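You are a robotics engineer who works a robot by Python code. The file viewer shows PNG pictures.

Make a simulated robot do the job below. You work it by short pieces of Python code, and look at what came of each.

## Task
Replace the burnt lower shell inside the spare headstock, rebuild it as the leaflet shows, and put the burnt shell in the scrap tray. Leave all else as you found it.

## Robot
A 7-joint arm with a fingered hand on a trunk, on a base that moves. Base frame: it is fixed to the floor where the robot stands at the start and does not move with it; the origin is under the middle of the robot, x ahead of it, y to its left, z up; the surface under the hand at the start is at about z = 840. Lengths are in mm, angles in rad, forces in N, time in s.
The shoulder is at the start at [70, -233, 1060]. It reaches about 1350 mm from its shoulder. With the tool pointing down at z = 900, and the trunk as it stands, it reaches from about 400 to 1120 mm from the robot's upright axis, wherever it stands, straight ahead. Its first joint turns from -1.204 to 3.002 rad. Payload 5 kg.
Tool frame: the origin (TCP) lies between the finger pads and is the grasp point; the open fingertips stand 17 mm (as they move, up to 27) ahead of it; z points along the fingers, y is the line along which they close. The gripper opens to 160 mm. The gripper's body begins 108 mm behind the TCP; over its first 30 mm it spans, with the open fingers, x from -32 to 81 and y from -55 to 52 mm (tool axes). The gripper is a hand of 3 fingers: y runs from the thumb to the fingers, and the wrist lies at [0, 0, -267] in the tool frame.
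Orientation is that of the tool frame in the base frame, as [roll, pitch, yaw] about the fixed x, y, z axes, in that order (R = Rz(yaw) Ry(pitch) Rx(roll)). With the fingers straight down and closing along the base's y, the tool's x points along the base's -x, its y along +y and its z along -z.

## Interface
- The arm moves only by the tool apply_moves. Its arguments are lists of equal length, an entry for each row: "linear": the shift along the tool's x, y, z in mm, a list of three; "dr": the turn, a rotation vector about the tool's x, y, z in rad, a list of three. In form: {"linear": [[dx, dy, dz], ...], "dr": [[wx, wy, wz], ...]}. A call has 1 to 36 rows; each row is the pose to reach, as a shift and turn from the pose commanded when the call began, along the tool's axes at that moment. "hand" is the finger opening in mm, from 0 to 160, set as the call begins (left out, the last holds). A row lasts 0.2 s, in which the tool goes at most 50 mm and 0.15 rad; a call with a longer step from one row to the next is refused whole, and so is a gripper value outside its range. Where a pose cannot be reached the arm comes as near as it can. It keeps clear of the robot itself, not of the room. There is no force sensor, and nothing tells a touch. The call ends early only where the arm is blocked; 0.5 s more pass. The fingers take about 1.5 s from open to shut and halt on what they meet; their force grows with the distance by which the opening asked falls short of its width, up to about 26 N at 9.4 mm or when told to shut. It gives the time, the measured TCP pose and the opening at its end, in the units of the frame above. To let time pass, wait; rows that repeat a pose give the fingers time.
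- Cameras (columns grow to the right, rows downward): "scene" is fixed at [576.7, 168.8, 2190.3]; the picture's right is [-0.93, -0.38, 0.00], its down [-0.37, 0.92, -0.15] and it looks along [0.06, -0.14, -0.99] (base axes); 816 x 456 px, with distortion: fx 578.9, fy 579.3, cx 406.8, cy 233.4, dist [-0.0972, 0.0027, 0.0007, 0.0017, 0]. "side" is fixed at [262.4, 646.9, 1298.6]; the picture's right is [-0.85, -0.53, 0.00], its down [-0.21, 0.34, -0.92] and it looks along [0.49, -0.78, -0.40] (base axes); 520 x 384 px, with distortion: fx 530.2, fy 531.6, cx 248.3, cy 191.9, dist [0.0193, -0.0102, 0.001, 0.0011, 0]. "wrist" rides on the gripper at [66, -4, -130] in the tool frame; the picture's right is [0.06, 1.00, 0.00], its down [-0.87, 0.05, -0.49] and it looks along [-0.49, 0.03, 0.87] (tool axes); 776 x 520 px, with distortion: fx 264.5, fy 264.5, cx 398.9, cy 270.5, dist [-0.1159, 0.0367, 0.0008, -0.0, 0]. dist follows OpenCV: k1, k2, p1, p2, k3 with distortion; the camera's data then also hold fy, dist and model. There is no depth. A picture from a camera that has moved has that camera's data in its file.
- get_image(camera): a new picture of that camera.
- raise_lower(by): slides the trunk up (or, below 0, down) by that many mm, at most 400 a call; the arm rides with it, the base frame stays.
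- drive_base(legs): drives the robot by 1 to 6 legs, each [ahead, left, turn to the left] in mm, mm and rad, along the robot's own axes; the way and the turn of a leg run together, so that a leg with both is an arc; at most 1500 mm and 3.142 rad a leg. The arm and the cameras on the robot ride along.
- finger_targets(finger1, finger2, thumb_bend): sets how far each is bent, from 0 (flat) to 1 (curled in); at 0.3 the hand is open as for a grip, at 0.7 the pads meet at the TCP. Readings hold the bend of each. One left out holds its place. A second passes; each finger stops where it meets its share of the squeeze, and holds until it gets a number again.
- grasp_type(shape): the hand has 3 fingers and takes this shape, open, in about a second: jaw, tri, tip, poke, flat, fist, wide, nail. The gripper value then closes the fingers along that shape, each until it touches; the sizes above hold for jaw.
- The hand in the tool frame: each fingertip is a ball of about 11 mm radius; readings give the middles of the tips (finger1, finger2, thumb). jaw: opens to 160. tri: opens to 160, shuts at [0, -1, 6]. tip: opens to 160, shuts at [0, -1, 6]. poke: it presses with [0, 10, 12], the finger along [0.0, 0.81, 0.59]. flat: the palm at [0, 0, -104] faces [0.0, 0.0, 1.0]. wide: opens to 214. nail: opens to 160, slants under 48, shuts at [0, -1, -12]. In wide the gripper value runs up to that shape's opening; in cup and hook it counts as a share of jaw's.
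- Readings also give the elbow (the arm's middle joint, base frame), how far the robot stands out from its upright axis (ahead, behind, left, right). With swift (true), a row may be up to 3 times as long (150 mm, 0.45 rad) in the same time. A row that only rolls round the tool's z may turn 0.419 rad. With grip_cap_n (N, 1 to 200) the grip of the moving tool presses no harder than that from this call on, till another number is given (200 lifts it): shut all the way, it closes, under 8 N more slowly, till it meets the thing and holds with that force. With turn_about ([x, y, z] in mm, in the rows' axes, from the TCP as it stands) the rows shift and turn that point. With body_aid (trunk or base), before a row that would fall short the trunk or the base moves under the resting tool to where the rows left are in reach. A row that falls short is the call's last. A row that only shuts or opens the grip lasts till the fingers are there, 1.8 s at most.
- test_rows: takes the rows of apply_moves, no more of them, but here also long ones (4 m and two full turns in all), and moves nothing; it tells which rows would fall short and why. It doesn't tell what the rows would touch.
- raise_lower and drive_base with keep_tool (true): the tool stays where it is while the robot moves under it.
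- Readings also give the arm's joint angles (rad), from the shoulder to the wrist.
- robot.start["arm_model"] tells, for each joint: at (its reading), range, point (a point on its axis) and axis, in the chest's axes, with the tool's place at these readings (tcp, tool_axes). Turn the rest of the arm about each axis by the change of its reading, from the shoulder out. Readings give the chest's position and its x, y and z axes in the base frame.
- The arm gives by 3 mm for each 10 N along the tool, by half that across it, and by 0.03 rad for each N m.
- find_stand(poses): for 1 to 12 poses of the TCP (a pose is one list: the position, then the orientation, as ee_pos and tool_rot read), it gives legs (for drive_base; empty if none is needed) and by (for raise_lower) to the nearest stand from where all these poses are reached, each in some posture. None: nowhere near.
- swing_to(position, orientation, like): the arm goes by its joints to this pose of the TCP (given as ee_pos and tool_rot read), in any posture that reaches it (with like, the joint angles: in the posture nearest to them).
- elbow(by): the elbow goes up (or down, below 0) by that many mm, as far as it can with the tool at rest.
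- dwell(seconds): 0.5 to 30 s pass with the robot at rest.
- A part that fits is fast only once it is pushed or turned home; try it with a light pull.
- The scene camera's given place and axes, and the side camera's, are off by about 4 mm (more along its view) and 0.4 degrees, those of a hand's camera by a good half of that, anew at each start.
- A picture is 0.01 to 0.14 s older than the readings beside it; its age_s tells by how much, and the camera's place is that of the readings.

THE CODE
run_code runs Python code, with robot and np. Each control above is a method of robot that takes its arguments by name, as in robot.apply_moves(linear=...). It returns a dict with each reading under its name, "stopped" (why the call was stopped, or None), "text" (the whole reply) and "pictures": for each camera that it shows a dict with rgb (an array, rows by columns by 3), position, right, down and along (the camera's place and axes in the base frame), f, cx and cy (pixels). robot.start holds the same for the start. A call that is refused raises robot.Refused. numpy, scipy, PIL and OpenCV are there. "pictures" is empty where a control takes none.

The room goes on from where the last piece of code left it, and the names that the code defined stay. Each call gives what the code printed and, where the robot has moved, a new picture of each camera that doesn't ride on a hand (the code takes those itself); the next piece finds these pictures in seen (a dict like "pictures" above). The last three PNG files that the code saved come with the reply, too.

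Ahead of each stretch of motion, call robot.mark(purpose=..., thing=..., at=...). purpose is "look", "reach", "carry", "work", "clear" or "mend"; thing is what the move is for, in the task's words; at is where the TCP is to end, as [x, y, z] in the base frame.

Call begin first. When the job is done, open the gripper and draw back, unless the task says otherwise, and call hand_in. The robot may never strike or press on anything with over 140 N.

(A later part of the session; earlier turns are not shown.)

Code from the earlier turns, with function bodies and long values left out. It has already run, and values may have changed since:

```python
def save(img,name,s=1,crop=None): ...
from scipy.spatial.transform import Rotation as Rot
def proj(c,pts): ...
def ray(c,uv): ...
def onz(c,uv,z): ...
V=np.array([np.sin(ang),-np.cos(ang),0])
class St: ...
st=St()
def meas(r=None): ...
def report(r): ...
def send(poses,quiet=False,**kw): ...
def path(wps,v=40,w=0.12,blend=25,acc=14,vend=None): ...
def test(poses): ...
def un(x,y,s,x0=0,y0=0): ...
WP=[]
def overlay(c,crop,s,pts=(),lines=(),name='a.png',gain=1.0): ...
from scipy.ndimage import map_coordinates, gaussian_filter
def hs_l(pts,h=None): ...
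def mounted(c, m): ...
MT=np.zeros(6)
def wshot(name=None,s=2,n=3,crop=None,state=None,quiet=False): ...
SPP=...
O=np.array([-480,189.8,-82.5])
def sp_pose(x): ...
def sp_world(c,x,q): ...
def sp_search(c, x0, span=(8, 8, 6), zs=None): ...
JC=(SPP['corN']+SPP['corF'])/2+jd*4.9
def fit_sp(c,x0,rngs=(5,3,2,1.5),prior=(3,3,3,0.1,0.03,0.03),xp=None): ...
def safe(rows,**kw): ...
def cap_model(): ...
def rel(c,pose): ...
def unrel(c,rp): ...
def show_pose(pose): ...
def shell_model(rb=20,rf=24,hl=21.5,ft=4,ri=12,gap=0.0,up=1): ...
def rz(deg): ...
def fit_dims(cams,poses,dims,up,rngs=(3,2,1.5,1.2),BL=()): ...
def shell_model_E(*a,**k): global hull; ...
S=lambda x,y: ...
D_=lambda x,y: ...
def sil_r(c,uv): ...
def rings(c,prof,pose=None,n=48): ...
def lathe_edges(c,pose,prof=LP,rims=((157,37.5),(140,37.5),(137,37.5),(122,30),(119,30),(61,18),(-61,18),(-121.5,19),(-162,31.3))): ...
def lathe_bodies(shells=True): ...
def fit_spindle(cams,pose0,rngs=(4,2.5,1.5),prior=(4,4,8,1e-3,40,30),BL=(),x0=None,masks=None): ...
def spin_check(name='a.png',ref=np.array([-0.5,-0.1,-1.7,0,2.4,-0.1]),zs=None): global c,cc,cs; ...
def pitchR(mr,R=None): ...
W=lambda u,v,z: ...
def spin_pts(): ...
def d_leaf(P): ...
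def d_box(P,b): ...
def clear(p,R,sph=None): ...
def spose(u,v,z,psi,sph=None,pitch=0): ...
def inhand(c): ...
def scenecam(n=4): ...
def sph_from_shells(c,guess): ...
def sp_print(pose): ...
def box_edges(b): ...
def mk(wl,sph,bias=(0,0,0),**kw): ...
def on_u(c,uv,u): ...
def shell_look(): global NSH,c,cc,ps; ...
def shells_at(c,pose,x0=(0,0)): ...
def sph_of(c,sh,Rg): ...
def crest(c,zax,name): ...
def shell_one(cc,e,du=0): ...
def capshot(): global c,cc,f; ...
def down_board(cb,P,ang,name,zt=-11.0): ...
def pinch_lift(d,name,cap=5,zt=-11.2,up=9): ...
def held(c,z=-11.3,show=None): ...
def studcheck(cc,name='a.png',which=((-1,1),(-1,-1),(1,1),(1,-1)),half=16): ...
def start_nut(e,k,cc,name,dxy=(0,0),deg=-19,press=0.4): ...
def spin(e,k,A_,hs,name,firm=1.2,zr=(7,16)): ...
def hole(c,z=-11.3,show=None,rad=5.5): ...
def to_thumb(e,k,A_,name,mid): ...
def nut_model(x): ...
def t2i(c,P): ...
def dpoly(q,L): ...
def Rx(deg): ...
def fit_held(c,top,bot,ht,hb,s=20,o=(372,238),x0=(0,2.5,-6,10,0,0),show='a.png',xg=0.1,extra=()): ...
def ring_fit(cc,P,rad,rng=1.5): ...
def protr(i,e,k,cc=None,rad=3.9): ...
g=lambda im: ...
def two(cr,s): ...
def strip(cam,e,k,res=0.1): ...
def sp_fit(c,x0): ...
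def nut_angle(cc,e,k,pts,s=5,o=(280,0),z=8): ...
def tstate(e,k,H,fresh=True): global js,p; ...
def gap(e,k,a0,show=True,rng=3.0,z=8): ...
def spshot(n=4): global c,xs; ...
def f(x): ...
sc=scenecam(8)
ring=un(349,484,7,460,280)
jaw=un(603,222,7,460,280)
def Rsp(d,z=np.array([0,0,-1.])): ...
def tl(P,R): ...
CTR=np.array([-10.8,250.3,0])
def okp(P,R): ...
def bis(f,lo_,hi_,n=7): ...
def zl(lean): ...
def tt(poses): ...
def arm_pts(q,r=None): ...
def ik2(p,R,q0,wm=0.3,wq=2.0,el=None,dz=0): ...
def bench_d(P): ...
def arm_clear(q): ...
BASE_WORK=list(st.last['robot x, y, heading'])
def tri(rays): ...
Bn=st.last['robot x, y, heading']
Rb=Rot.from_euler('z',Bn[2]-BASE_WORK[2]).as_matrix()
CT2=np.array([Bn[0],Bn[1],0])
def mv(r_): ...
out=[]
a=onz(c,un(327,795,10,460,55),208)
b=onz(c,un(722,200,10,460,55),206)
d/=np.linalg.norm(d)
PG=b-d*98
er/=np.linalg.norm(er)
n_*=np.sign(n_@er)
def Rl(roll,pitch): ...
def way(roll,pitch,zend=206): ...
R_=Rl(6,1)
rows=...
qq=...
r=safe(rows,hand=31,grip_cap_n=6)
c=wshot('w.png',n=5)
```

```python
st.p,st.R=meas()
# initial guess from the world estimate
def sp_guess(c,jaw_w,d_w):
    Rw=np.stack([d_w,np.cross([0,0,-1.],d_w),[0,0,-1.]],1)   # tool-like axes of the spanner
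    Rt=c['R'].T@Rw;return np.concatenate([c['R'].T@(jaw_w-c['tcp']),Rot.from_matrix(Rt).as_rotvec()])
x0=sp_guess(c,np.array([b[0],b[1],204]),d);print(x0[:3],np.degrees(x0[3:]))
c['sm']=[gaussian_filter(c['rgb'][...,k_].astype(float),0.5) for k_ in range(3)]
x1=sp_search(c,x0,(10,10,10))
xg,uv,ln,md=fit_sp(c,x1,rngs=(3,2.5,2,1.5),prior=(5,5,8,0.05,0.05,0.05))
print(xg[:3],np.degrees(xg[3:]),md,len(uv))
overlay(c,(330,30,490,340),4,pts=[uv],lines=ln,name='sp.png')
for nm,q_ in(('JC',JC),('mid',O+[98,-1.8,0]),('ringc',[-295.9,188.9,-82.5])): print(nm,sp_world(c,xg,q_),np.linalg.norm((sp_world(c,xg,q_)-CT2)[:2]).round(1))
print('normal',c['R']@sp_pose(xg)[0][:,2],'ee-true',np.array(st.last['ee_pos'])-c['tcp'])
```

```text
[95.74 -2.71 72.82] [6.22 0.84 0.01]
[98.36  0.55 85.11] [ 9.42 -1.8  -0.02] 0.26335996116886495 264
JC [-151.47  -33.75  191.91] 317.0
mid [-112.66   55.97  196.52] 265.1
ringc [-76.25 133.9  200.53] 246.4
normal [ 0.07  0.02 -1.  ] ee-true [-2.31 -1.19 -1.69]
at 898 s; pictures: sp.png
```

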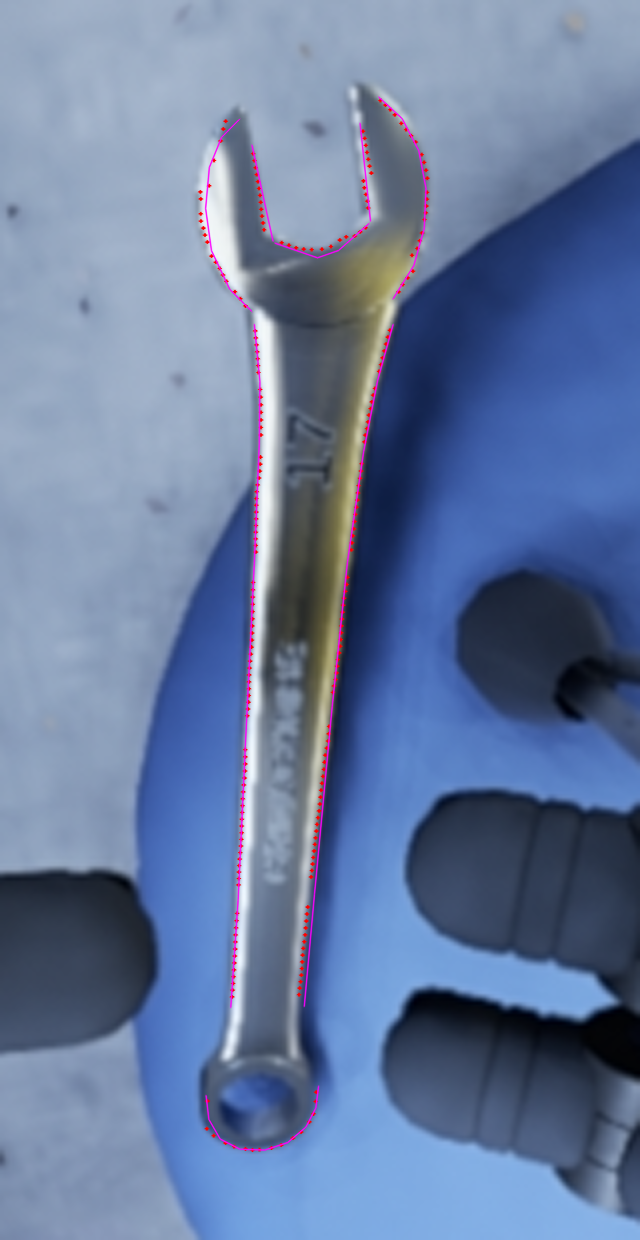

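```python
bias=np.array(st.last['ee_pos'])-c['tcp']
jw=sp_world(c,xg,JC);rw=sp_world(c,xg,[-295.9,188.9,-82.5]);d=c['R']@sp_pose(xg)[0][:,0];d[2]=0;d/=np.linalg.norm(d)
n_=np.array([d[1],-d[0],0]);n_*=np.sign(n_@er)
PG=sp_world(c,xg,O+[98,-1.8,0])+bias*[1,1,0];print(PG,d,n_)
for roll,pitch in((6,1),(8,1),(10,1),(12,1),(15,1),(8,4),(10,4),(12,4),(8,8),(12,8)):
    R_=Rl(roll,pitch);res=[]
    for z in(230,205,197):
        P=PG+n_*3;P[2]=z
        rows=path([(np.array([P[0],P[1],255]),R_),(P,R_)],v=15)
        t_=test(rows).split('\n')[0]
        res.append('ok' if 'every' in t_ else t_[t_.find('(')+1:t_.find(' and 0')].replace("the arm would meet the robot's body; ",''))
    print(roll,pitch,res)
```

```text
[-114.96   54.79  196.52] [-0.41 -0.91  0.  ] [ 0.91 -0.41 -0.  ]
6 1 ['row 1: short by 4.0 mm', 'row 1: short by 4.0 mm', 'row 1: short by 6.0 mm']
8 1 ['row 1: short by 4.0 mm', 'row 2: short by 15.0 mm', 'row 1: short by 4.0 mm']
10 1 ['row 2: short by 15.0 mm', 'row 2: short by 14.0 mm', 'row 2: short by 17.0 mm']
12 1 ['row 2: short by 13.0 mm', 'row 2: short by 12.0 mm', 'row 2: short by 15.0 mm']
15 1 ['row 2: short by 8.0 mm', 'row 2: short by 7.0 mm', 'row 2: short by 10.0 mm']
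8 4 ['row 2: short by 16.0 mm', 'row 2: short by 15.0 mm', 'row 1: short by 3.0 mm']
10 4 ['row 2: short by 14.0 mm', 'row 2: short by 13.0 mm', 'row 2: short by 16.0 mm']
12 4 ['row 2: short by 12.0 mm', 'row 2: short by 11.0 mm', 'row 2: short by 13.0 mm']
8 8 ['row 2: short by 15.0 mm', 'row 2: short by 14.0 mm', 'row 2: short by 16.0 mm']
12 8 ['row 2: short by 9.0 mm', 'row 2: short by 8.0 mm', 'row 2: short by 11.0 mm']
at 898 s; pictures: scene, side
```

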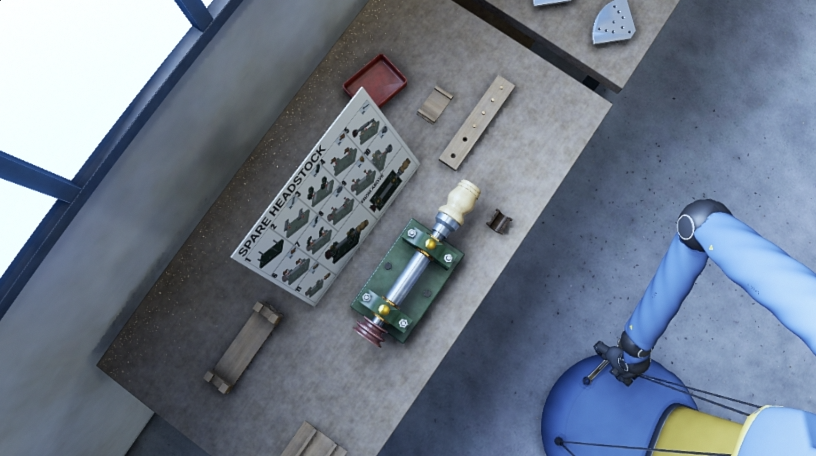

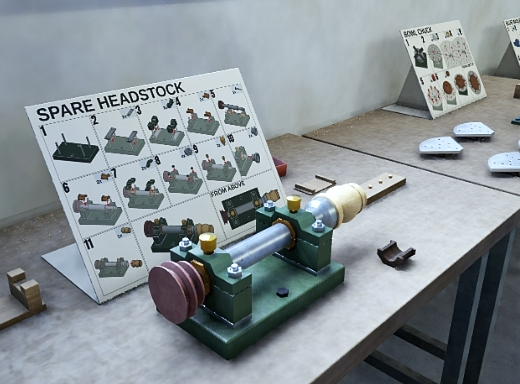

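```python
def tshort(rows):
    t_=test(rows).split('\n')[0]
    return 'ok' if 'every' in t_ else t_[t_.find('(')+1:t_.find(' and 0')].replace("the arm would meet the robot's body; ",'').replace('short by ','')
def Rl(roll,pitch,flip=1):
    z_=np.array([0,0,-1.])-n_*np.tan(np.radians(roll))-d*np.tan(np.radians(pitch));z_/=np.linalg.norm(z_);return Rsp(d*flip,z_)
for s_ in(10,20,30,40):
  for roll,pitch in((4,0),(7,0),(10,0),(14,0)):
    R_=Rl(roll,pitch);res=[]
    for z in(205,199,195):
        P=PG+n_*3-d*s_;P[2]=z
        res.append(tshort([(np.array([P[0],P[1],300])+n_*25,R_),(np.array([P[0],P[1],250]),R_),(P,R_)]))
    print(s_,roll,pitch,res)
```

```text
10 4 0 ['row 2: 28.0 mm', 'row 2: 28.0 mm', 'row 2: 28.0 mm']
10 7 0 ['row 2: 24.0 mm', 'row 2: 24.0 mm', 'row 2: 24.0 mm']
10 10 0 ['row 2: 19.0 mm', 'row 2: 19.0 mm', 'row 2: 19.0 mm']
10 14 0 ['row 2: 13.0 mm', 'row 2: 13.0 mm', 'row 2: 13.0 mm']
20 4 0 ['row 2: 31.0 mm', 'row 2: 31.0 mm', 'row 2: 31.0 mm']
20 7 0 ['row 2: 29.0 mm', 'row 2: 29.0 mm', 'row 2: 29.0 mm']
20 10 0 ['row 2: 24.0 mm', 'row 2: 24.0 mm', 'row 2: 24.0 mm']
20 14 0 ['row 2: 19.0 mm', 'row 2: 19.0 mm', 'row 2: 19.0 mm']
30 4 0 ['row 2: 35.0 mm', 'row 2: 35.0 mm', 'row 2: 35.0 mm']
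30 7 0 ['row 2: 31.0 mm', 'row 2: 31.0 mm', 'row 2: 31.0 mm']
30 10 0 ['row 2: 29.0 mm', 'row 2: 29.0 mm', 'row 2: 29.0 mm']
30 14 0 ['row 2: 24.0 mm', 'row 2: 24.0 mm', 'row 2: 24.0 mm']
40 4 0 ['row 2: 37.0 mm', 'row 2: 37.0 mm', 'row 2: 37.0 mm']
40 7 0 ['row 2: 35.0 mm', 'row 2: 35.0 mm', 'row 2: 35.0 mm']
40 10 0 ['row 2: 31.0 mm', 'row 2: 31.0 mm', 'row 2: 31.0 mm']
40 14 0 ['row 2: 28.0 mm', 'row 2: 28.0 mm', 'row 2: 28.0 mm']
at 898 s; pictures: scene, side
```

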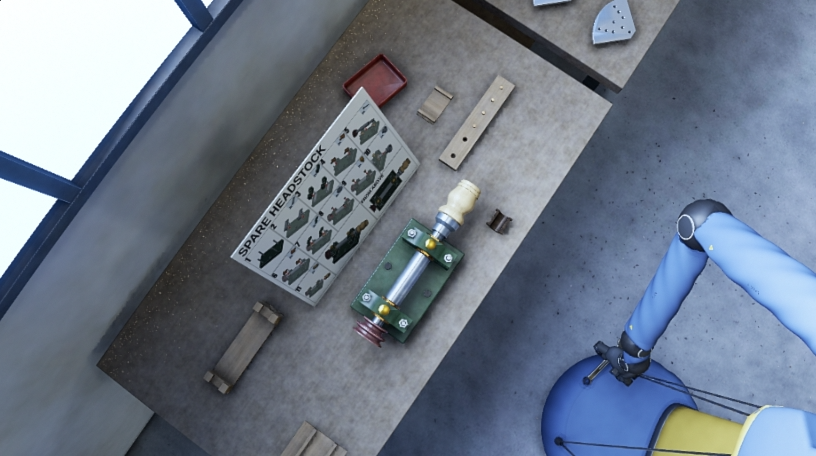

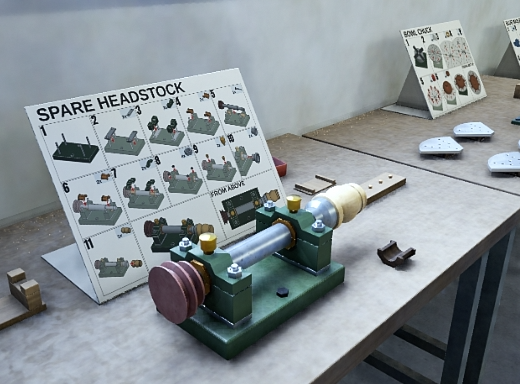

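```python
for flip in(1,-1):
 for s_ in(0,-10,-20,-30,-40):
  line=[]
  for roll,pitch in((4,0),(7,0),(10,0),(14,0)):
    R_=Rl(roll,pitch,flip);res=[]
    for z in(197,):
        P=PG+n_*2-d*s_;P[2]=z
        pre=[] if flip==1 else [(st.p+n_*80+[0,0,40],st.R),(st.p+n_*80+[0,0,40],st.R@Rot.from_euler('z',1.57).as_matrix()),(st.p+n_*80+[0,0,40],R_)]
        res.append(tshort(pre+[(np.array([P[0],P[1],300])+n_*25,R_),(np.array([P[0],P[1],250]),R_),(P,R_)]))
    line.append((roll,res[0]))
  print(flip,s_,line)
```

```text
1 0 [(4, 'row 2: 24.0 mm'), (7, 'row 2: 20.0 mm'), (10, 'row 2: 16.0 mm'), (14, 'row 2: 8.0 mm')]
1 -10 [(4, 'row 2: 18.0 mm'), (7, 'row 2: 14.0 mm'), (10, 'row 2: 8.0 mm'), (14, 'row 3: 54.0 mm')]
1 -20 [(4, 'row 2: 12.0 mm'), (7, 'row 2: 7.0 mm'), (10, 'row 3: 54.0 mm'), (14, 'ok')]
1 -30 [(4, 'row 2: 6.0 mm'), (7, 'row 3: 53.0 mm'), (10, 'ok'), (14, 'ok')]
1 -40 [(4, 'row 3: 5.0 mm'), (7, 'row 3: 3.0 mm'), (10, 'ok'), (14, 'ok')]
-1 0 [(4, 'row 5: 17.0 mm'), (7, 'row 5: 11.0 mm'), (10, 'row 5: 6.0 mm'), (14, 'row 6: 47.0 mm')]
-1 -10 [(4, 'row 5: 10.0 mm'), (7, 'row 5: 4.0 mm'), (10, 'row 6: 50.0 mm'), (14, 'row 6: 7.0 mm')]
-1 -20 [(4, 'row 5: 4.0 mm'), (7, 'row 6: 7.0 mm'), (10, 'row 6: 4.0 mm'), (14, 'row 6: 6.0 mm')]
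-1 -30 [(4, 'ok'), (7, 'ok'), (10, 'ok'), (14, 'ok')]
-1 -40 [(4, 'ok'), (7, 'ok'), (10, 'ok'), (14, 'ok')]
at 898 s; pictures: scene, side
```

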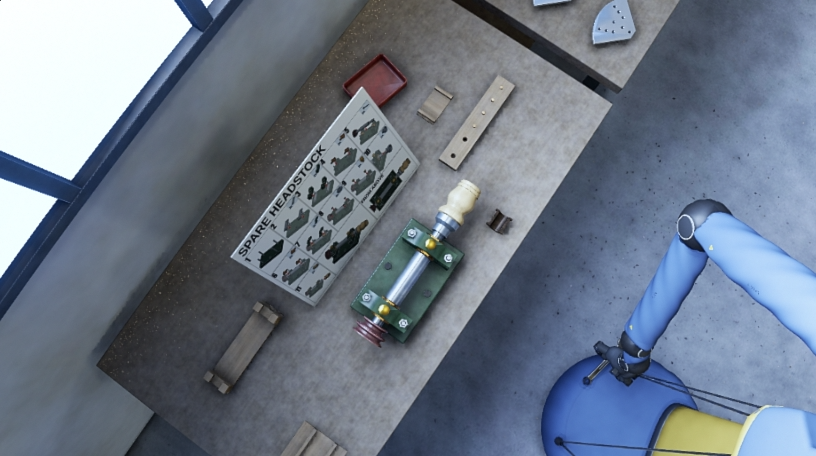

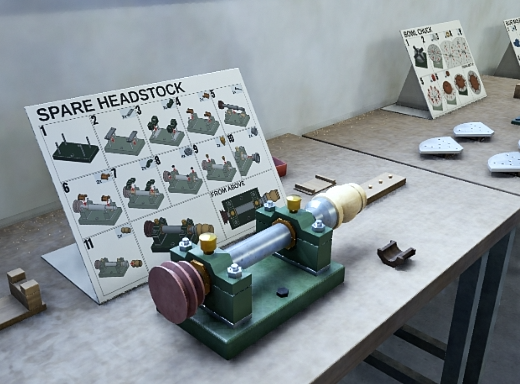

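```python
def minz(s_,roll,pitch,flip,off=2):
    R_=Rl(roll,pitch,flip);P=PG+n_*off-d*s_
    pre=[] if flip==1 else [(st.p+n_*80+[0,0,40],st.R),(st.p+n_*80+[0,0,40],st.R@Rot.from_euler('z',1.57).as_matrix()),(st.p+n_*80+[0,0,40],R_)]
    rows=pre+[(np.array([P[0],P[1],300])+n_*25,R_),(np.array([P[0],P[1],250]),R_),(np.array([P[0],P[1],215]),R_)]
    if tshort(rows)!='ok': return None
    return round(bis(lambda z:tshort(rows+[(np.array([P[0],P[1],z]),R_)])=='ok',170,215,6),1)
for flip in(1,-1):
    for s_ in(-30,-36,-42,-50):
        print(flip,s_,[(roll,minz(s_,roll,2,flip)) for roll in(0,3,6,8,10)])
# two-view check of height: picture 303 (far, oblique) and 304
c3=mounted(WP[303],MT)
for nm,p3,p4 in(('ring',un(327,795,10,460,55),un(260,1097,4,330,30)),('jawback',un(712,236,10,460,55),un(320,250,4,330,30))):
    print(nm,tri([ray(c3,p3),ray(c,p4)]))
```

```text
1 -30 [(0, None), (3, None), (6, None), (8, 197.4), (10, 196.7)]
1 -36 [(0, None), (3, None), (6, 198.8), (8, 198.1), (10, 197.4)]
1 -42 [(0, 200.2), (3, 199.5), (6, 198.1), (8, 197.4), (10, 196.7)]
1 -50 [(0, 199.5), (3, 199.5), (6, 198.8), (8, 197.4), (10, 196.7)]
-1 -30 [(0, 198.1), (3, 196.7), (6, 195.3), (8, 194.6), (10, 193.9)]
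-1 -36 [(0, 198.1), (3, 196.7), (6, 195.3), (8, 194.6), (10, 193.9)]
-1 -42 [(0, 198.1), (3, 196.7), (6, 195.3), (8, 194.6), (10, 193.9)]
-1 -50 [(0, 198.1), (3, 196.7), (6, 195.3), (8, 194.6), (10, 193.9)]
ring (array([-74.  , 134.43, 202.91]), [np.float64(1.4), np.float64(1.4)])
jawback (array([-148.94,  -25.74,  200.09]), [np.float64(0.4), np.float64(0.4)])
at 898 s; pictures: scene, side
```

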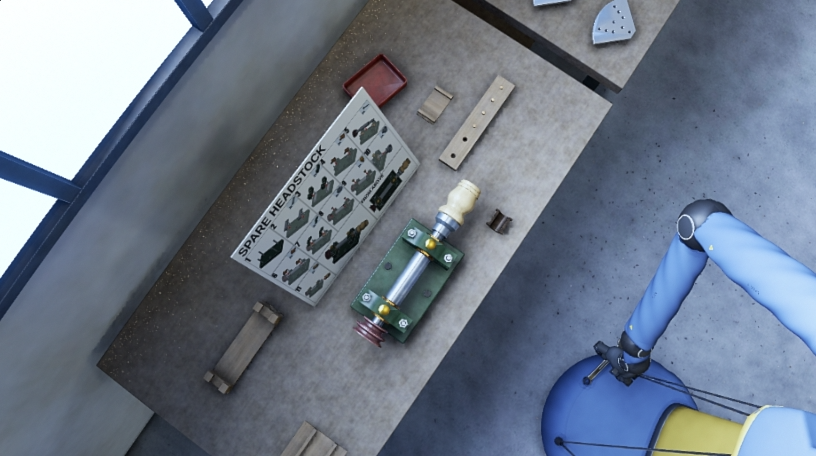

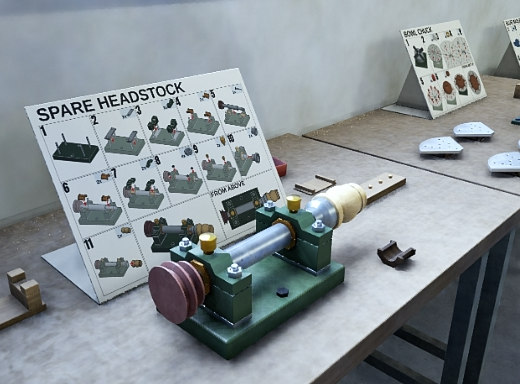

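```python
NP=sp_world(c,xg,O+[33,-1.8,0]);NP[2]=196.8;print(NP,np.linalg.norm((NP-CT2)[:2]))
def Rside(th,dd=None):
    dd=d if dd is None else dd;nn=np.array([-dd[1],dd[0],0])
    z_=-nn*np.cos(np.radians(th))-np.array([0,0,1.])*np.sin(np.radians(th));return Rsp(dd,z_)
print(Rside(6),n_)
DZ=320
R_=Rside(6)
P1=NP+n_*110+[0,0,DZ+10]
rows=path([(st.p+n_*70+[0,0,70],Rside(68)),(P1,R_)],v=40,w=0.12,blend=40)
print(len(rows),test(rows))
qq=np.array(st.last['joint angles'])
for i,(P,R2) in enumerate(rows):
    qq,e_=ik2(P,R2,qq)
    if i%4==0 or i==len(rows)-1: print(i,np.round(P),round(e_,1),np.round(qq,2),np.round(arm_pts(qq)[3]),np.round(arm_pts(qq)[5]),arm_clear(qq))
print(robot.find_stand(poses=[list(NP+n_*k_)+list(Rot.from_matrix(R_).as_euler('xyz')) for k_ in(15,60,110)]))
```

```text
[-139.52   -3.14  196.8 ] 296.0201065981257
[[-0.41 -0.1  -0.91]
 [-0.91  0.04  0.41]
 [ 0.    0.99 -0.1 ]] [ 0.91 -0.41 -0.  ]
14 every row is in reach
fingertips at the last pose, as now bent (base frame): [[-36.0, -66.0, 554.0], [-24.0, -39.0, 554.0], [-24.0, -56.0, 501.0]]
0 [-97.  46. 285.] 0.0 [ 0.61  0.6  -2.16  1.54 -0.36 -0.57 -0.43] [  31. -279.  952.] [-63.  27. 549.] [260. 270. 454.]
4 [-41.  10. 374.] 0.0 [ 0.78  0.69 -2.08  1.52 -0.72 -0.04 -0.4 ] [  78. -319. 1022.] [ 86. -48. 601.] [243. 216. 286.]
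8 [-40. -20. 452.] 0.0 [ 0.85  0.65 -2.1   1.32 -1.    0.56 -0.57] [ 110. -300. 1034.] [ 166. -114.  592.] [230. 159. 212.]
12 [-39. -47. 521.] 0.0 [ 0.91  0.44 -2.44  1.05 -1.25  1.19 -0.93] [ 165. -204. 1018.] [ 201. -156.  558.] [194. 122. 205.]
13 [-39. -49. 527.] 0.0 [ 0.92  0.41 -2.5   1.03 -1.25  1.26 -0.96] [ 171. -190. 1017.] [ 202. -159.  555.] [191. 120. 206.]
{'stopped': None, 'text': 'legs: []\nby: -400.0', 'legs': [], 'by': -400.0, 'pictures': {}}
at 898 s; pictures: scene, side
```

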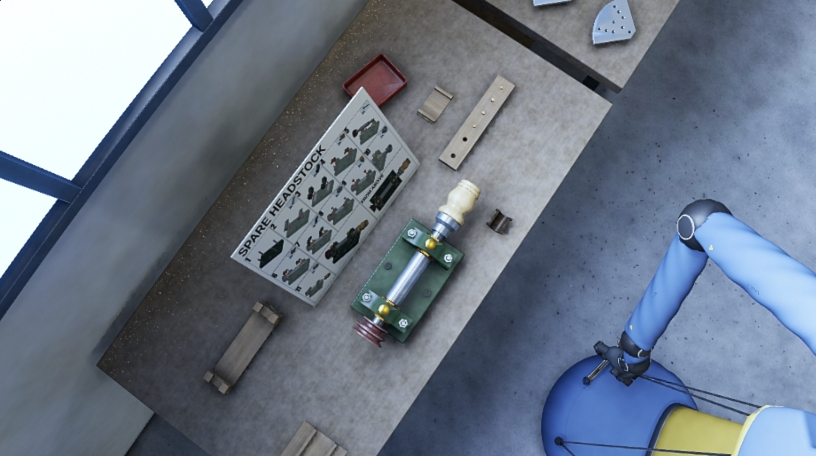

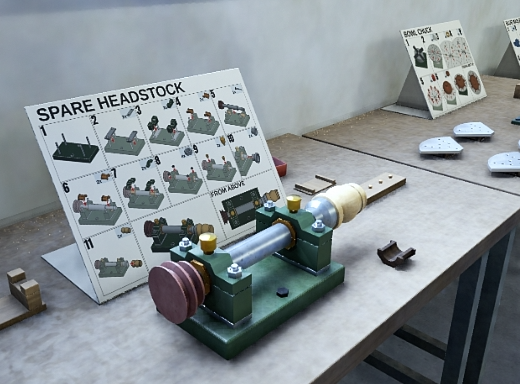

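```python
DZ=400
P1=NP+n_*95+[0,0,DZ+6]
rows=path([(st.p+n_*65+[0,0,90],Rside(70)),(P1,R_)],v=42,w=0.12,blend=40)
qq=np.array(st.last['joint angles'])
for i,(P,R2) in enumerate(rows): qq,e_=ik2(P,R2,qq)
print(np.round(qq,2),np.round(arm_pts(qq)[3]),arm_clear(qq))
for k_ in(60,30,0):
    qq,e_=ik2(NP+n_*k_,R_,qq,dz=-DZ);print(k_,round(e_,1),np.round(qq,2))
print(test(rows+[(NP+[0,0,DZ]+n_*5,R_)]))
robot.mark(purpose='mend',thing='spanner',at=list(P1-[0,0,DZ]))
r=safe(rows)
if not r['stopped']:
    st.last=robot.grasp_type(shape='jaw')
    print(st.last['elbow'],hs_l(st.last['elbow']))
    r=robot.raise_lower(by=-DZ);st.last=r;print(r['text'])
    st.p=st.p-[0,0,DZ]
c=wshot('w.png',n=5)
```

```text
[ 0.97  0.6  -2.28  1.31 -1.32  1.04 -0.84] [ 154. -283. 1068.] [226. 126. 165.]
60 0.0 [ 0.93  0.63 -2.23  1.37 -1.27  0.98 -0.76]
30 0.0 [ 0.9   0.66 -2.2   1.43 -1.23  0.93 -0.7 ]
0 0.0 [ 0.87  0.68 -2.17  1.48 -1.19  0.88 -0.65]
every row is in reach
fingertips at the last pose, as now bent (base frame): [[-132.0, -23.0, 624.0], [-120.0, 5.0, 624.0], [-120.0, -12.0, 570.0]]
t 902.1 pos [-53.2 -43.2 604.5] H [-269.65 -616.6   604.5 ] err [-0.17 -0.76  1.7 ] rot err [-1.4 -3.2 -2.6] open 30.0 stop None
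   tips [[14.8, 26.1, -12.5], [-15.1, 25.9, -12.1], [0.1, -27.8, -12.8]] q [0.977, 0.623, -2.262, 1.342, -1.304, 1.014, -0.805]
[151.9, -289.9, 1074.0] [-465.51 -360.83  138.95]
t: 908.7
ee_pos: [-53.5, -40.5, 205.2]
tool_rot: [1.679, -0.002, -1.998]
opening: 159.9
shape: jaw
bend: [0.3, 0.3, 0.29]
fingertips: [[15.1, 90.7, 6.2], [-15.2, 91.0, 7.4], [0.0, -91.5, 5.1]]
joint angles: [0.99, 0.616, -2.285, 1.342, -1.288, 1.03, -0.801]
elbow: [156.1, -291.1, 678.0]
trunk travel left (down, up): [-348.0, 592.0]
robot x, y, heading: [-293.4, 249.4, -0.003]
stands out: [626.0, 280.0, 280.0, 638.0]
chest position: [-289.7, 246.2, 957.5]
chest axes: [[1.0, -0.0077, -0.0036], [0.0077, 1.0, 0.0043], [0.0036, -0.0044, 1.0]]
pic 305 tcp local [-267.39 -613.72 -730.46] off cmd [0.44 0.4  1.79] rot [-2.2 -1.7 -1.9]
at 909 s; pictures: scene, side, w.png
```

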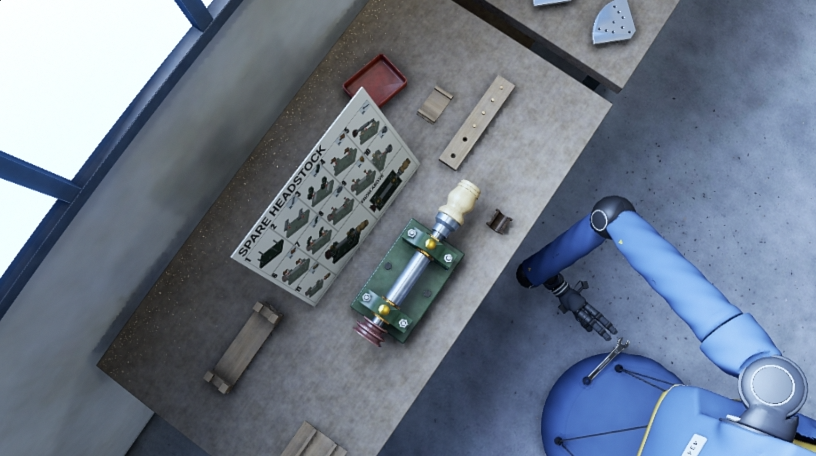

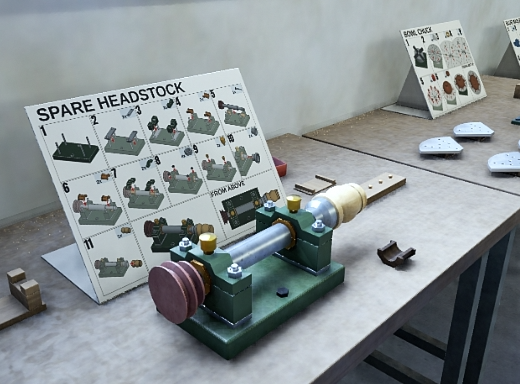

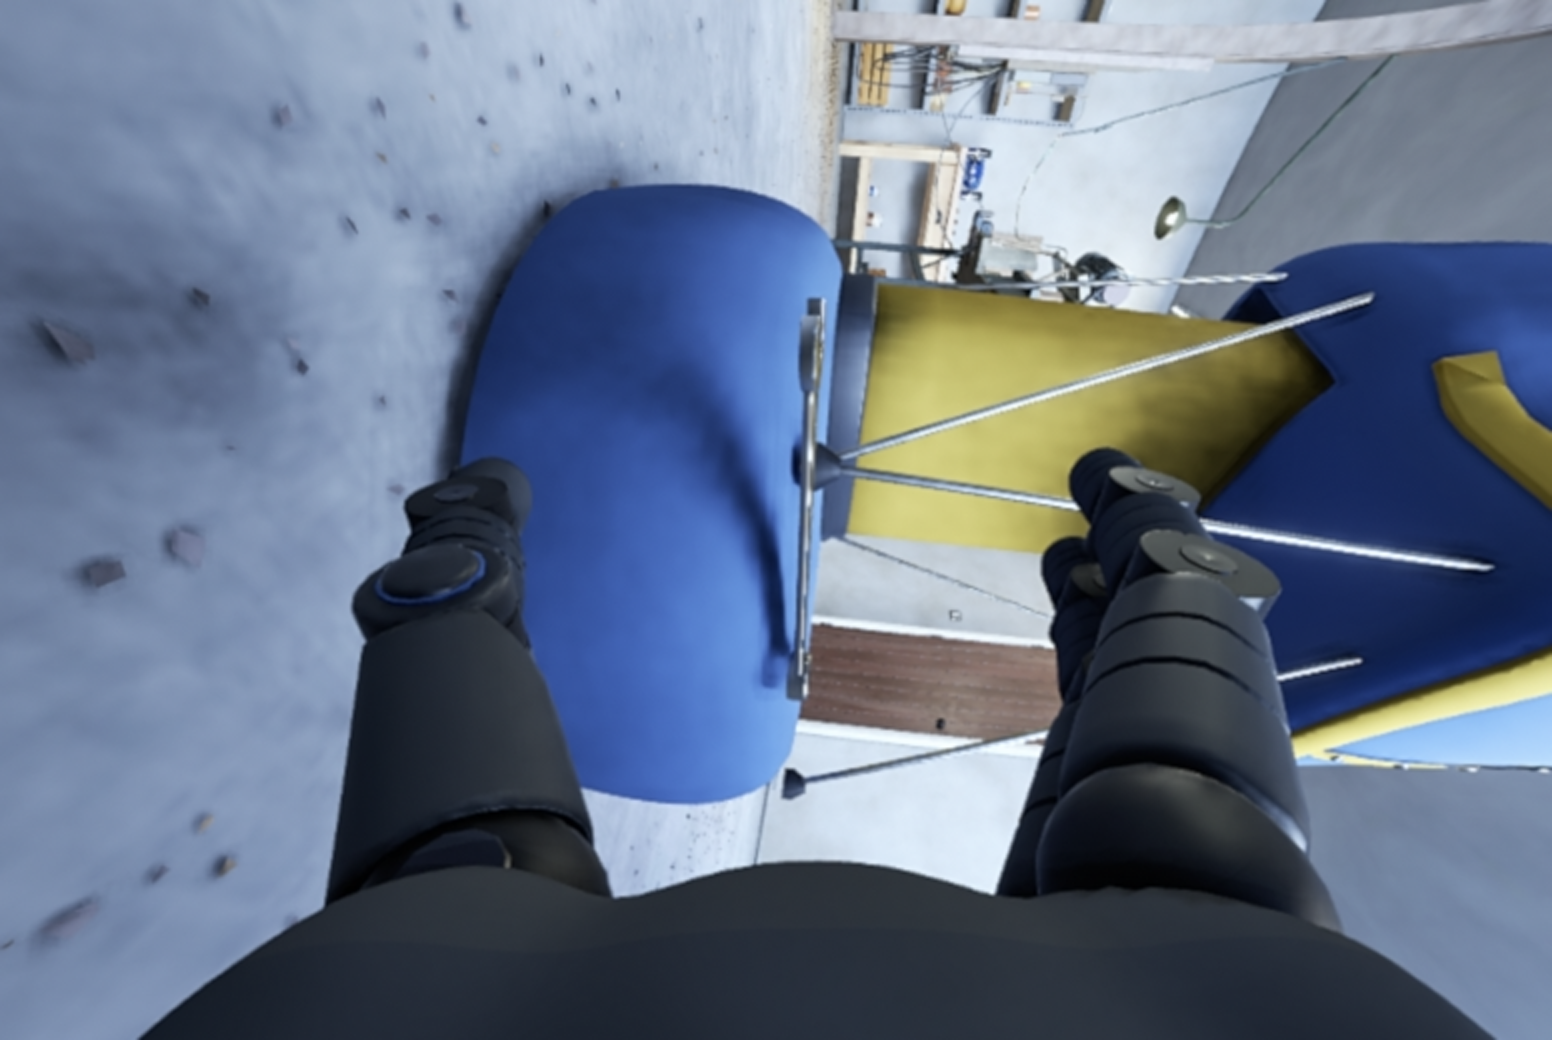

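```python
c4=mounted(WP[304],MT)
save(c['rgb'],'w.png',6,(380,135,440,360))
pts={'tipN':SPP['tipN']*[1,1,0]+[0,0,-82.7],'tipF':SPP['tipF']*[1,1,0]+[0,0,-82.7],'neck':O+[33,-1.8,0],'mid':O+[98,-1.8,0],'ringend':np.array([-283,188.9,-82.5])}
W={k_:sp_world(c4,xg,v_) for k_,v_ in pts.items()}
for k_,v_ in W.items(): print(k_,np.round(v_,1),np.round((proj(c,[v_])[0]+.5-[380,135])*6))
overlay(c,(380,135,440,360),6,pts=[proj(c,list(W.values()))],name='a.png')
```

```text
tipN [-163.2  -45.6  190.9] [112.  99.]
tipF [-144.3  -48.7  192.1] [104. 154.]
neck [-139.5   -3.1  193.5] [107. 452.]
mid [-112.7   56.   196.5] [103. 835.]
ringend [-70.9 145.6 201.1] [  97. 1268.]
at 909 s; pictures: w.png, a.png
```

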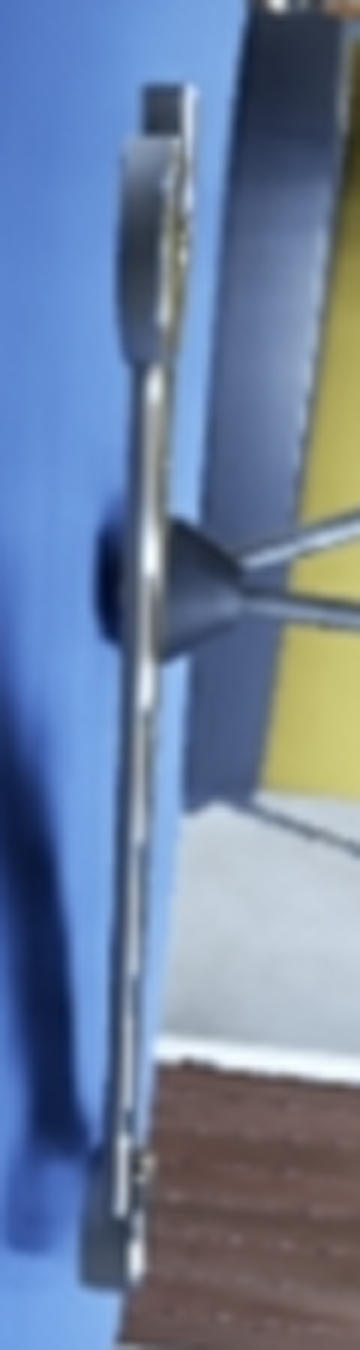

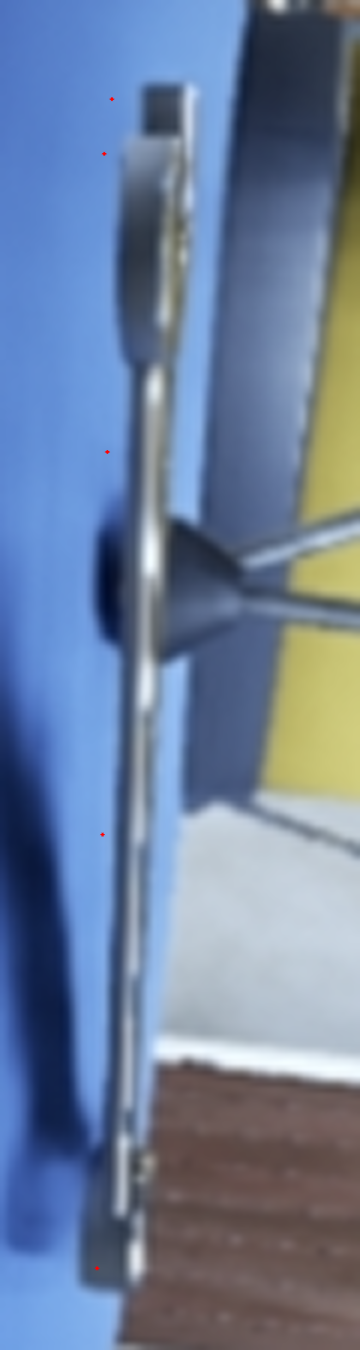

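```python
U=lambda x,y:un(x,y,6,380,135)
tN,e1=tri([ray(c4,un(356,88,4,330,30)),ray(c,U(182,86))]);tF,e2=tri([ray(c4,un(241,108,4,330,30)),ray(c,U(165,136))]);rE,e3=tri([ray(c4,un(260,1140,4,330,30)),ray(c,U(135,1285))])
print(tN,e1,tF,e2,rE,e3)
NP=onz(c4,proj(c4,[W['neck']])[0],199.8);MP=onz(c4,proj(c4,[W['mid']])[0],201.8)
print(NP,MP,(proj(c,[NP,MP])+.5-[380,135])*6,np.linalg.norm((NP-CT2)[:2]),np.linalg.norm(NP-MP))
d=NP-MP;d/=np.linalg.norm(d);print(d)
def Rside(th,dd=None):
    dd=d if dd is None else dd;nn=np.array([-dd[1],dd[0],0]);nn/=np.linalg.norm(nn);up=np.cross(dd,nn)
    z_=-nn*np.cos(np.radians(th))-up*np.sin(np.radians(th));return Rsp(dd,z_)
R_=Rside(5);print(R_)
off=c['tcp']-st.p;print('true-cmd',off)
rows=path([(NP-R_[:,2]*42-off*0.5,R_)],v=14)
robot.mark(purpose='mend',thing='spanner',at=list(NP))
r=send([(st.p,st.R)]*2+rows+[rows[-1]],hand=26)
c=wshot('w.png',n=5);print(c['R'].T@(NP-c['tcp']))
print([tshort([(NP-R_[:,2]*k_,R_)]) for k_ in(16,12,9,6,3,0)])
```

```text
[-162.92  -47.19  200.15] [np.float64(1.1), np.float64(1.1)] [-144.26  -50.76  199.63] [np.float64(0.9), np.float64(0.9)] [-69.64 144.96 208.38] [np.float64(1.6), np.float64(1.6)]
[-138.79   -3.7   199.8 ] [-112.7    54.01  201.8 ] [[149.53 456.19]
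 [134.49 830.83]] 296.8800073897103 63.36297527002283
[-0.41 -0.91 -0.03]
[[-0.41 -0.09 -0.91]
 [-0.91  0.01  0.41]
 [-0.03  1.   -0.09]]
true-cmd [0.48 0.34 1.79]
Traceback (most recent call last):
  File "code351", line 14, in <module>
    r=send([(st.p,st.R)]*2+rows+[rows[-1]],hand=26)
  File "code5", line 33, in send
    if not quiet: report(r)
                  ~~~~~~^^^
  File "code5", line 17, in report
    print('t',r['t'],'pos',p,'H',toH(p),'err',p-st.p,'rot err',np.round(Rot.from_matrix(R@st.R.T).as_rotvec()*1000,1),'open',r['opening'],'stop',r['stopped'])
                                 ~~~^^^
  File "code5", line 14, in toH
    d=np.array(p)-C0; return np.array([d@U,d@V,p[2]])
                                       ~^~
ValueError: matmul: Input operand 1 does not have enough dimensions (has 0, gufunc core with signature (n?,k),(k,m?)->(n?,m?) requires 1)
at 914 s; pictures: scene, side
```

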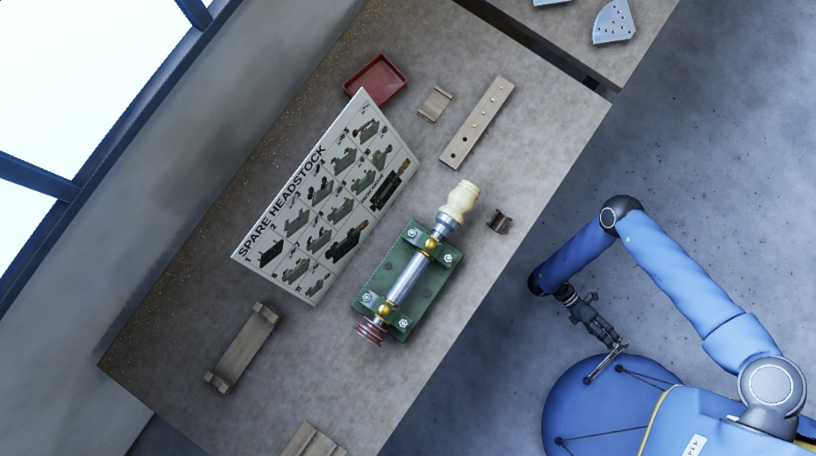

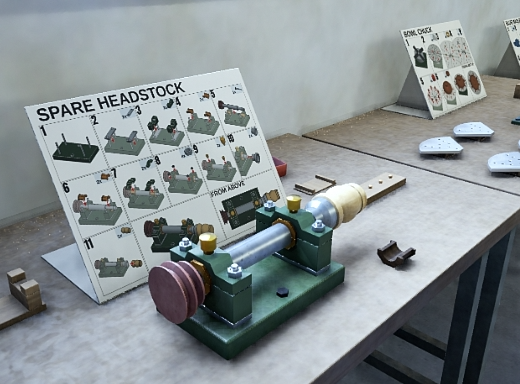

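```python
import linecache,re,types
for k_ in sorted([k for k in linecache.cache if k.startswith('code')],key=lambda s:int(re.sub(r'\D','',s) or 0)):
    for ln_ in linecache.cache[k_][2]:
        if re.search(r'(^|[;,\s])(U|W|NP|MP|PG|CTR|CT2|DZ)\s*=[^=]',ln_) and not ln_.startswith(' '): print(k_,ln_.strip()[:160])
def names(co):
    s=set(co.co_names)
    for x in co.co_consts:
        if isinstance(x,types.CodeType): s|=names(x)
    return s
mine={'U','W','a','b','d','er','et','CTR','CT2','tri','tt','tl','bis','pts','n_','NP','MP','PG','bias','off','rad','ring','jaw','sc','q','way','zl','Rl','Rg','DZ','P1','piv','w','s','n','out','Bn','Rb','mv','x0','x1','xg','jw','rw','res','line','im','qq','wps','okp','minz'}
for k_,f in list(globals().items()):
    if isinstance(f,types.FunctionType) and f.__code__.co_filename.startswith('code') and int(re.sub(r'\D','',f.__code__.co_filename))<330:
        u_=names(f.__code__)&mine
        if u_: print(k_,u_)
```

```text
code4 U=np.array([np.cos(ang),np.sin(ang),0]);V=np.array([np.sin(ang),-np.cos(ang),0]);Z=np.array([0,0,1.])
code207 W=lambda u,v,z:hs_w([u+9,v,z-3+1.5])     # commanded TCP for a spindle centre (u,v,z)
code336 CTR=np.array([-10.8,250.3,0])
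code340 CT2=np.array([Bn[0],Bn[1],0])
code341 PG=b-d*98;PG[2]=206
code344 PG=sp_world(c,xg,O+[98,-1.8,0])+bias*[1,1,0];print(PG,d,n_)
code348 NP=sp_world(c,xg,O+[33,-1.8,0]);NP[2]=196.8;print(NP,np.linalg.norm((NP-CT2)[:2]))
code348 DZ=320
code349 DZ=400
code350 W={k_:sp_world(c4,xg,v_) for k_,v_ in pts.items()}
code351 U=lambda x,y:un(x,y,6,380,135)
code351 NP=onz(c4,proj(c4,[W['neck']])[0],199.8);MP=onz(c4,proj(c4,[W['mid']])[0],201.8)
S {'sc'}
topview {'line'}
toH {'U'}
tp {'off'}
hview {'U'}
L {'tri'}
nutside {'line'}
at 914 s; pictures: none, as the robot has not moved
```

```python
U=np.array([-V[1],V[0],0]);print(U,V)
report(st.last)
c=wshot(n=5);print(c['R'].T@(NP-c['tcp']),c['R'].T@(MP-c['tcp']))
overlay(c,(300,60,520,380),4,pts=[proj(c,[NP,MP,tN,tF,rE])],name='a.png')
print([tshort([(NP-R_[:,2]*k_,R_)]) for k_ in(16,12,9,6,3,0)])
```

```text
[0.22 0.98 0.  ] [ 0.98 -0.22  0.  ]
t 913.5 pos [-99.7 -20.1 203.9] H [-257.27 -667.02  203.9 ] err [1.25 1.1  1.33] rot err [-5.8 -1.7 -0.8] open 26.5 stop None
   tips [[15.2, 23.6, 5.4], [-15.4, 22.9, 6.5], [-0.5, -24.6, 5.6]] q [0.932, 0.653, -2.229, 1.422, -1.23, 0.958, -0.738]
pic 306 tcp local [-255.9  -664.56 -731.36] off cmd [1.47 0.92 1.12] rot [-8.  -0.5 -2. ]
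[ 1.43  0.01 42.45] [-61.93   0.47  42.53]
['ok', 'ok', 'ok', 'ok', 'row 1: 5.0 mm', 'row 1: 8.0 mm']
at 914 s; pictures: scene, side, a.png
```

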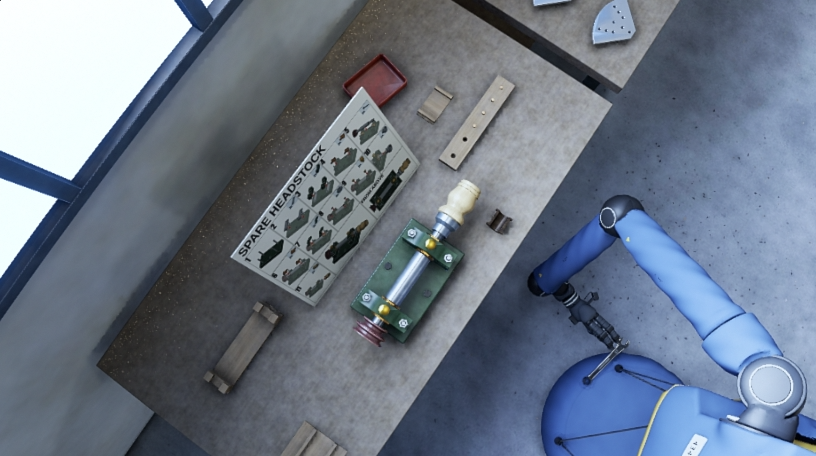

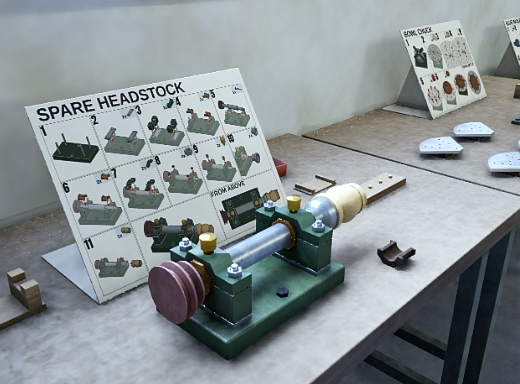

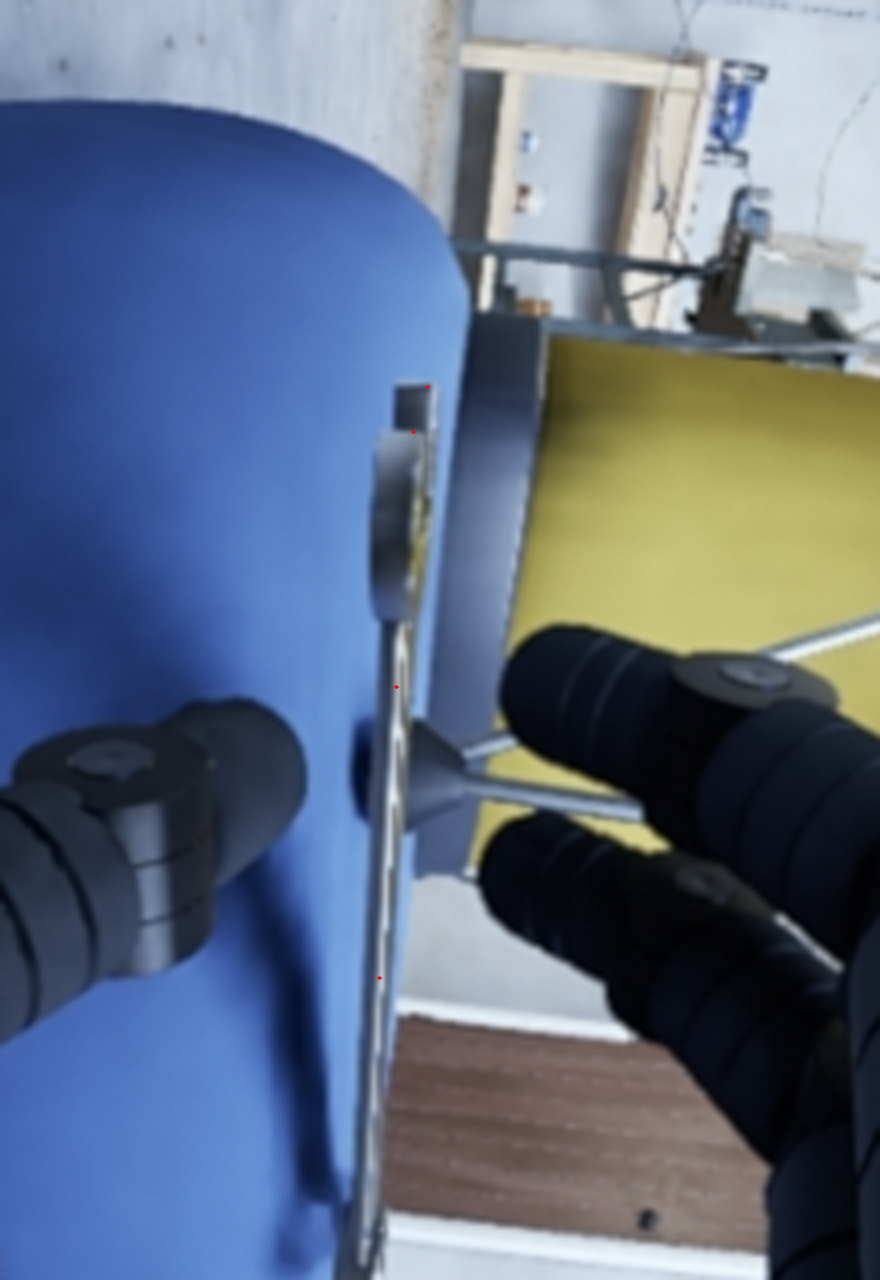

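```python
off=c['tcp']-st.p
tgt=NP+d*2-R_[:,2]*6.5-off
rows=path([(tgt,R_)],v=9,acc=6)
print(tshort(rows))
robot.mark(purpose='mend',thing='spanner',at=list(tgt))
r=send(rows)
c=wshot(n=4);print(c['R'].T@(NP-c['tcp']))
overlay(c,(300,60,520,380),4,pts=[proj(c,[NP,MP,tN,tF,rE])],name='a.png')
q_=c['R'].T@(NP-c['tcp'])
if abs(q_[1])<2.5 and q_[2]<10.5 and not r['stopped']:
    r=send([(st.p,st.R)]*3,hand=0,grip_cap_n=7)
    r=send([(st.p,st.R)]*2,hand=0,grip_cap_n=200)
    c=wshot(n=4);overlay(c,(300,60,520,380),4,pts=[proj(c,[NP,MP,tN,tF,rE])],name='b.png')
```

```text
ok
t 915.0 pos [-135.    -9.6  198.6] H [-254.73 -703.76  198.6 ] err [-0.07 -0.16 -0.59] rot err [-5.8 -1.7 -0.8] open 26.5 stop None
   tips [[15.2, 23.6, 5.4], [-15.4, 22.9, 6.5], [-0.5, -24.6, 5.6]] q [0.888, 0.677, -2.196, 1.473, -1.19, 0.901, -0.686]
pic 307 tcp local [-252.42 -701.01 -736.47] off cmd [ 0.76  0.18 -0.61] rot [-6.8 -1.  -3.3]
[-2.88  1.68  5.78]
t 916.8 pos [-135.1   -9.6  198.8] H [-254.75 -703.86  198.8 ] err [-0.17 -0.16 -0.39] rot err [-5.   0.1 -0.8] open 3.2 stop None
   tips [[14.7, 12.8, 6.0], [-15.1, 12.4, 6.5], [-0.5, -12.4, 4.6]] q [0.888, 0.677, -2.196, 1.473, -1.19, 0.902, -0.686]
t 917.6 pos [-135.3   -9.5  198.9] H [-254.7  -704.07  198.9 ] err [-0.37 -0.06 -0.29] rot err [-5.   0.1 -0.8] open 3.3 stop None
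   tips [[15.2, 12.1, 6.4], [-15.1, 12.4, 6.5], [-0.3, -10.1, 4.8]] q [0.888, 0.677, -2.196, 1.473, -1.19, 0.902, -0.686]
pic 308 tcp local [-252.4  -701.34 -736.1 ] off cmd [ 0.78 -0.15 -0.24] rot [-6.  -0.1 -3.2]
at 918 s; pictures: scene, side, a.png, b.png
```

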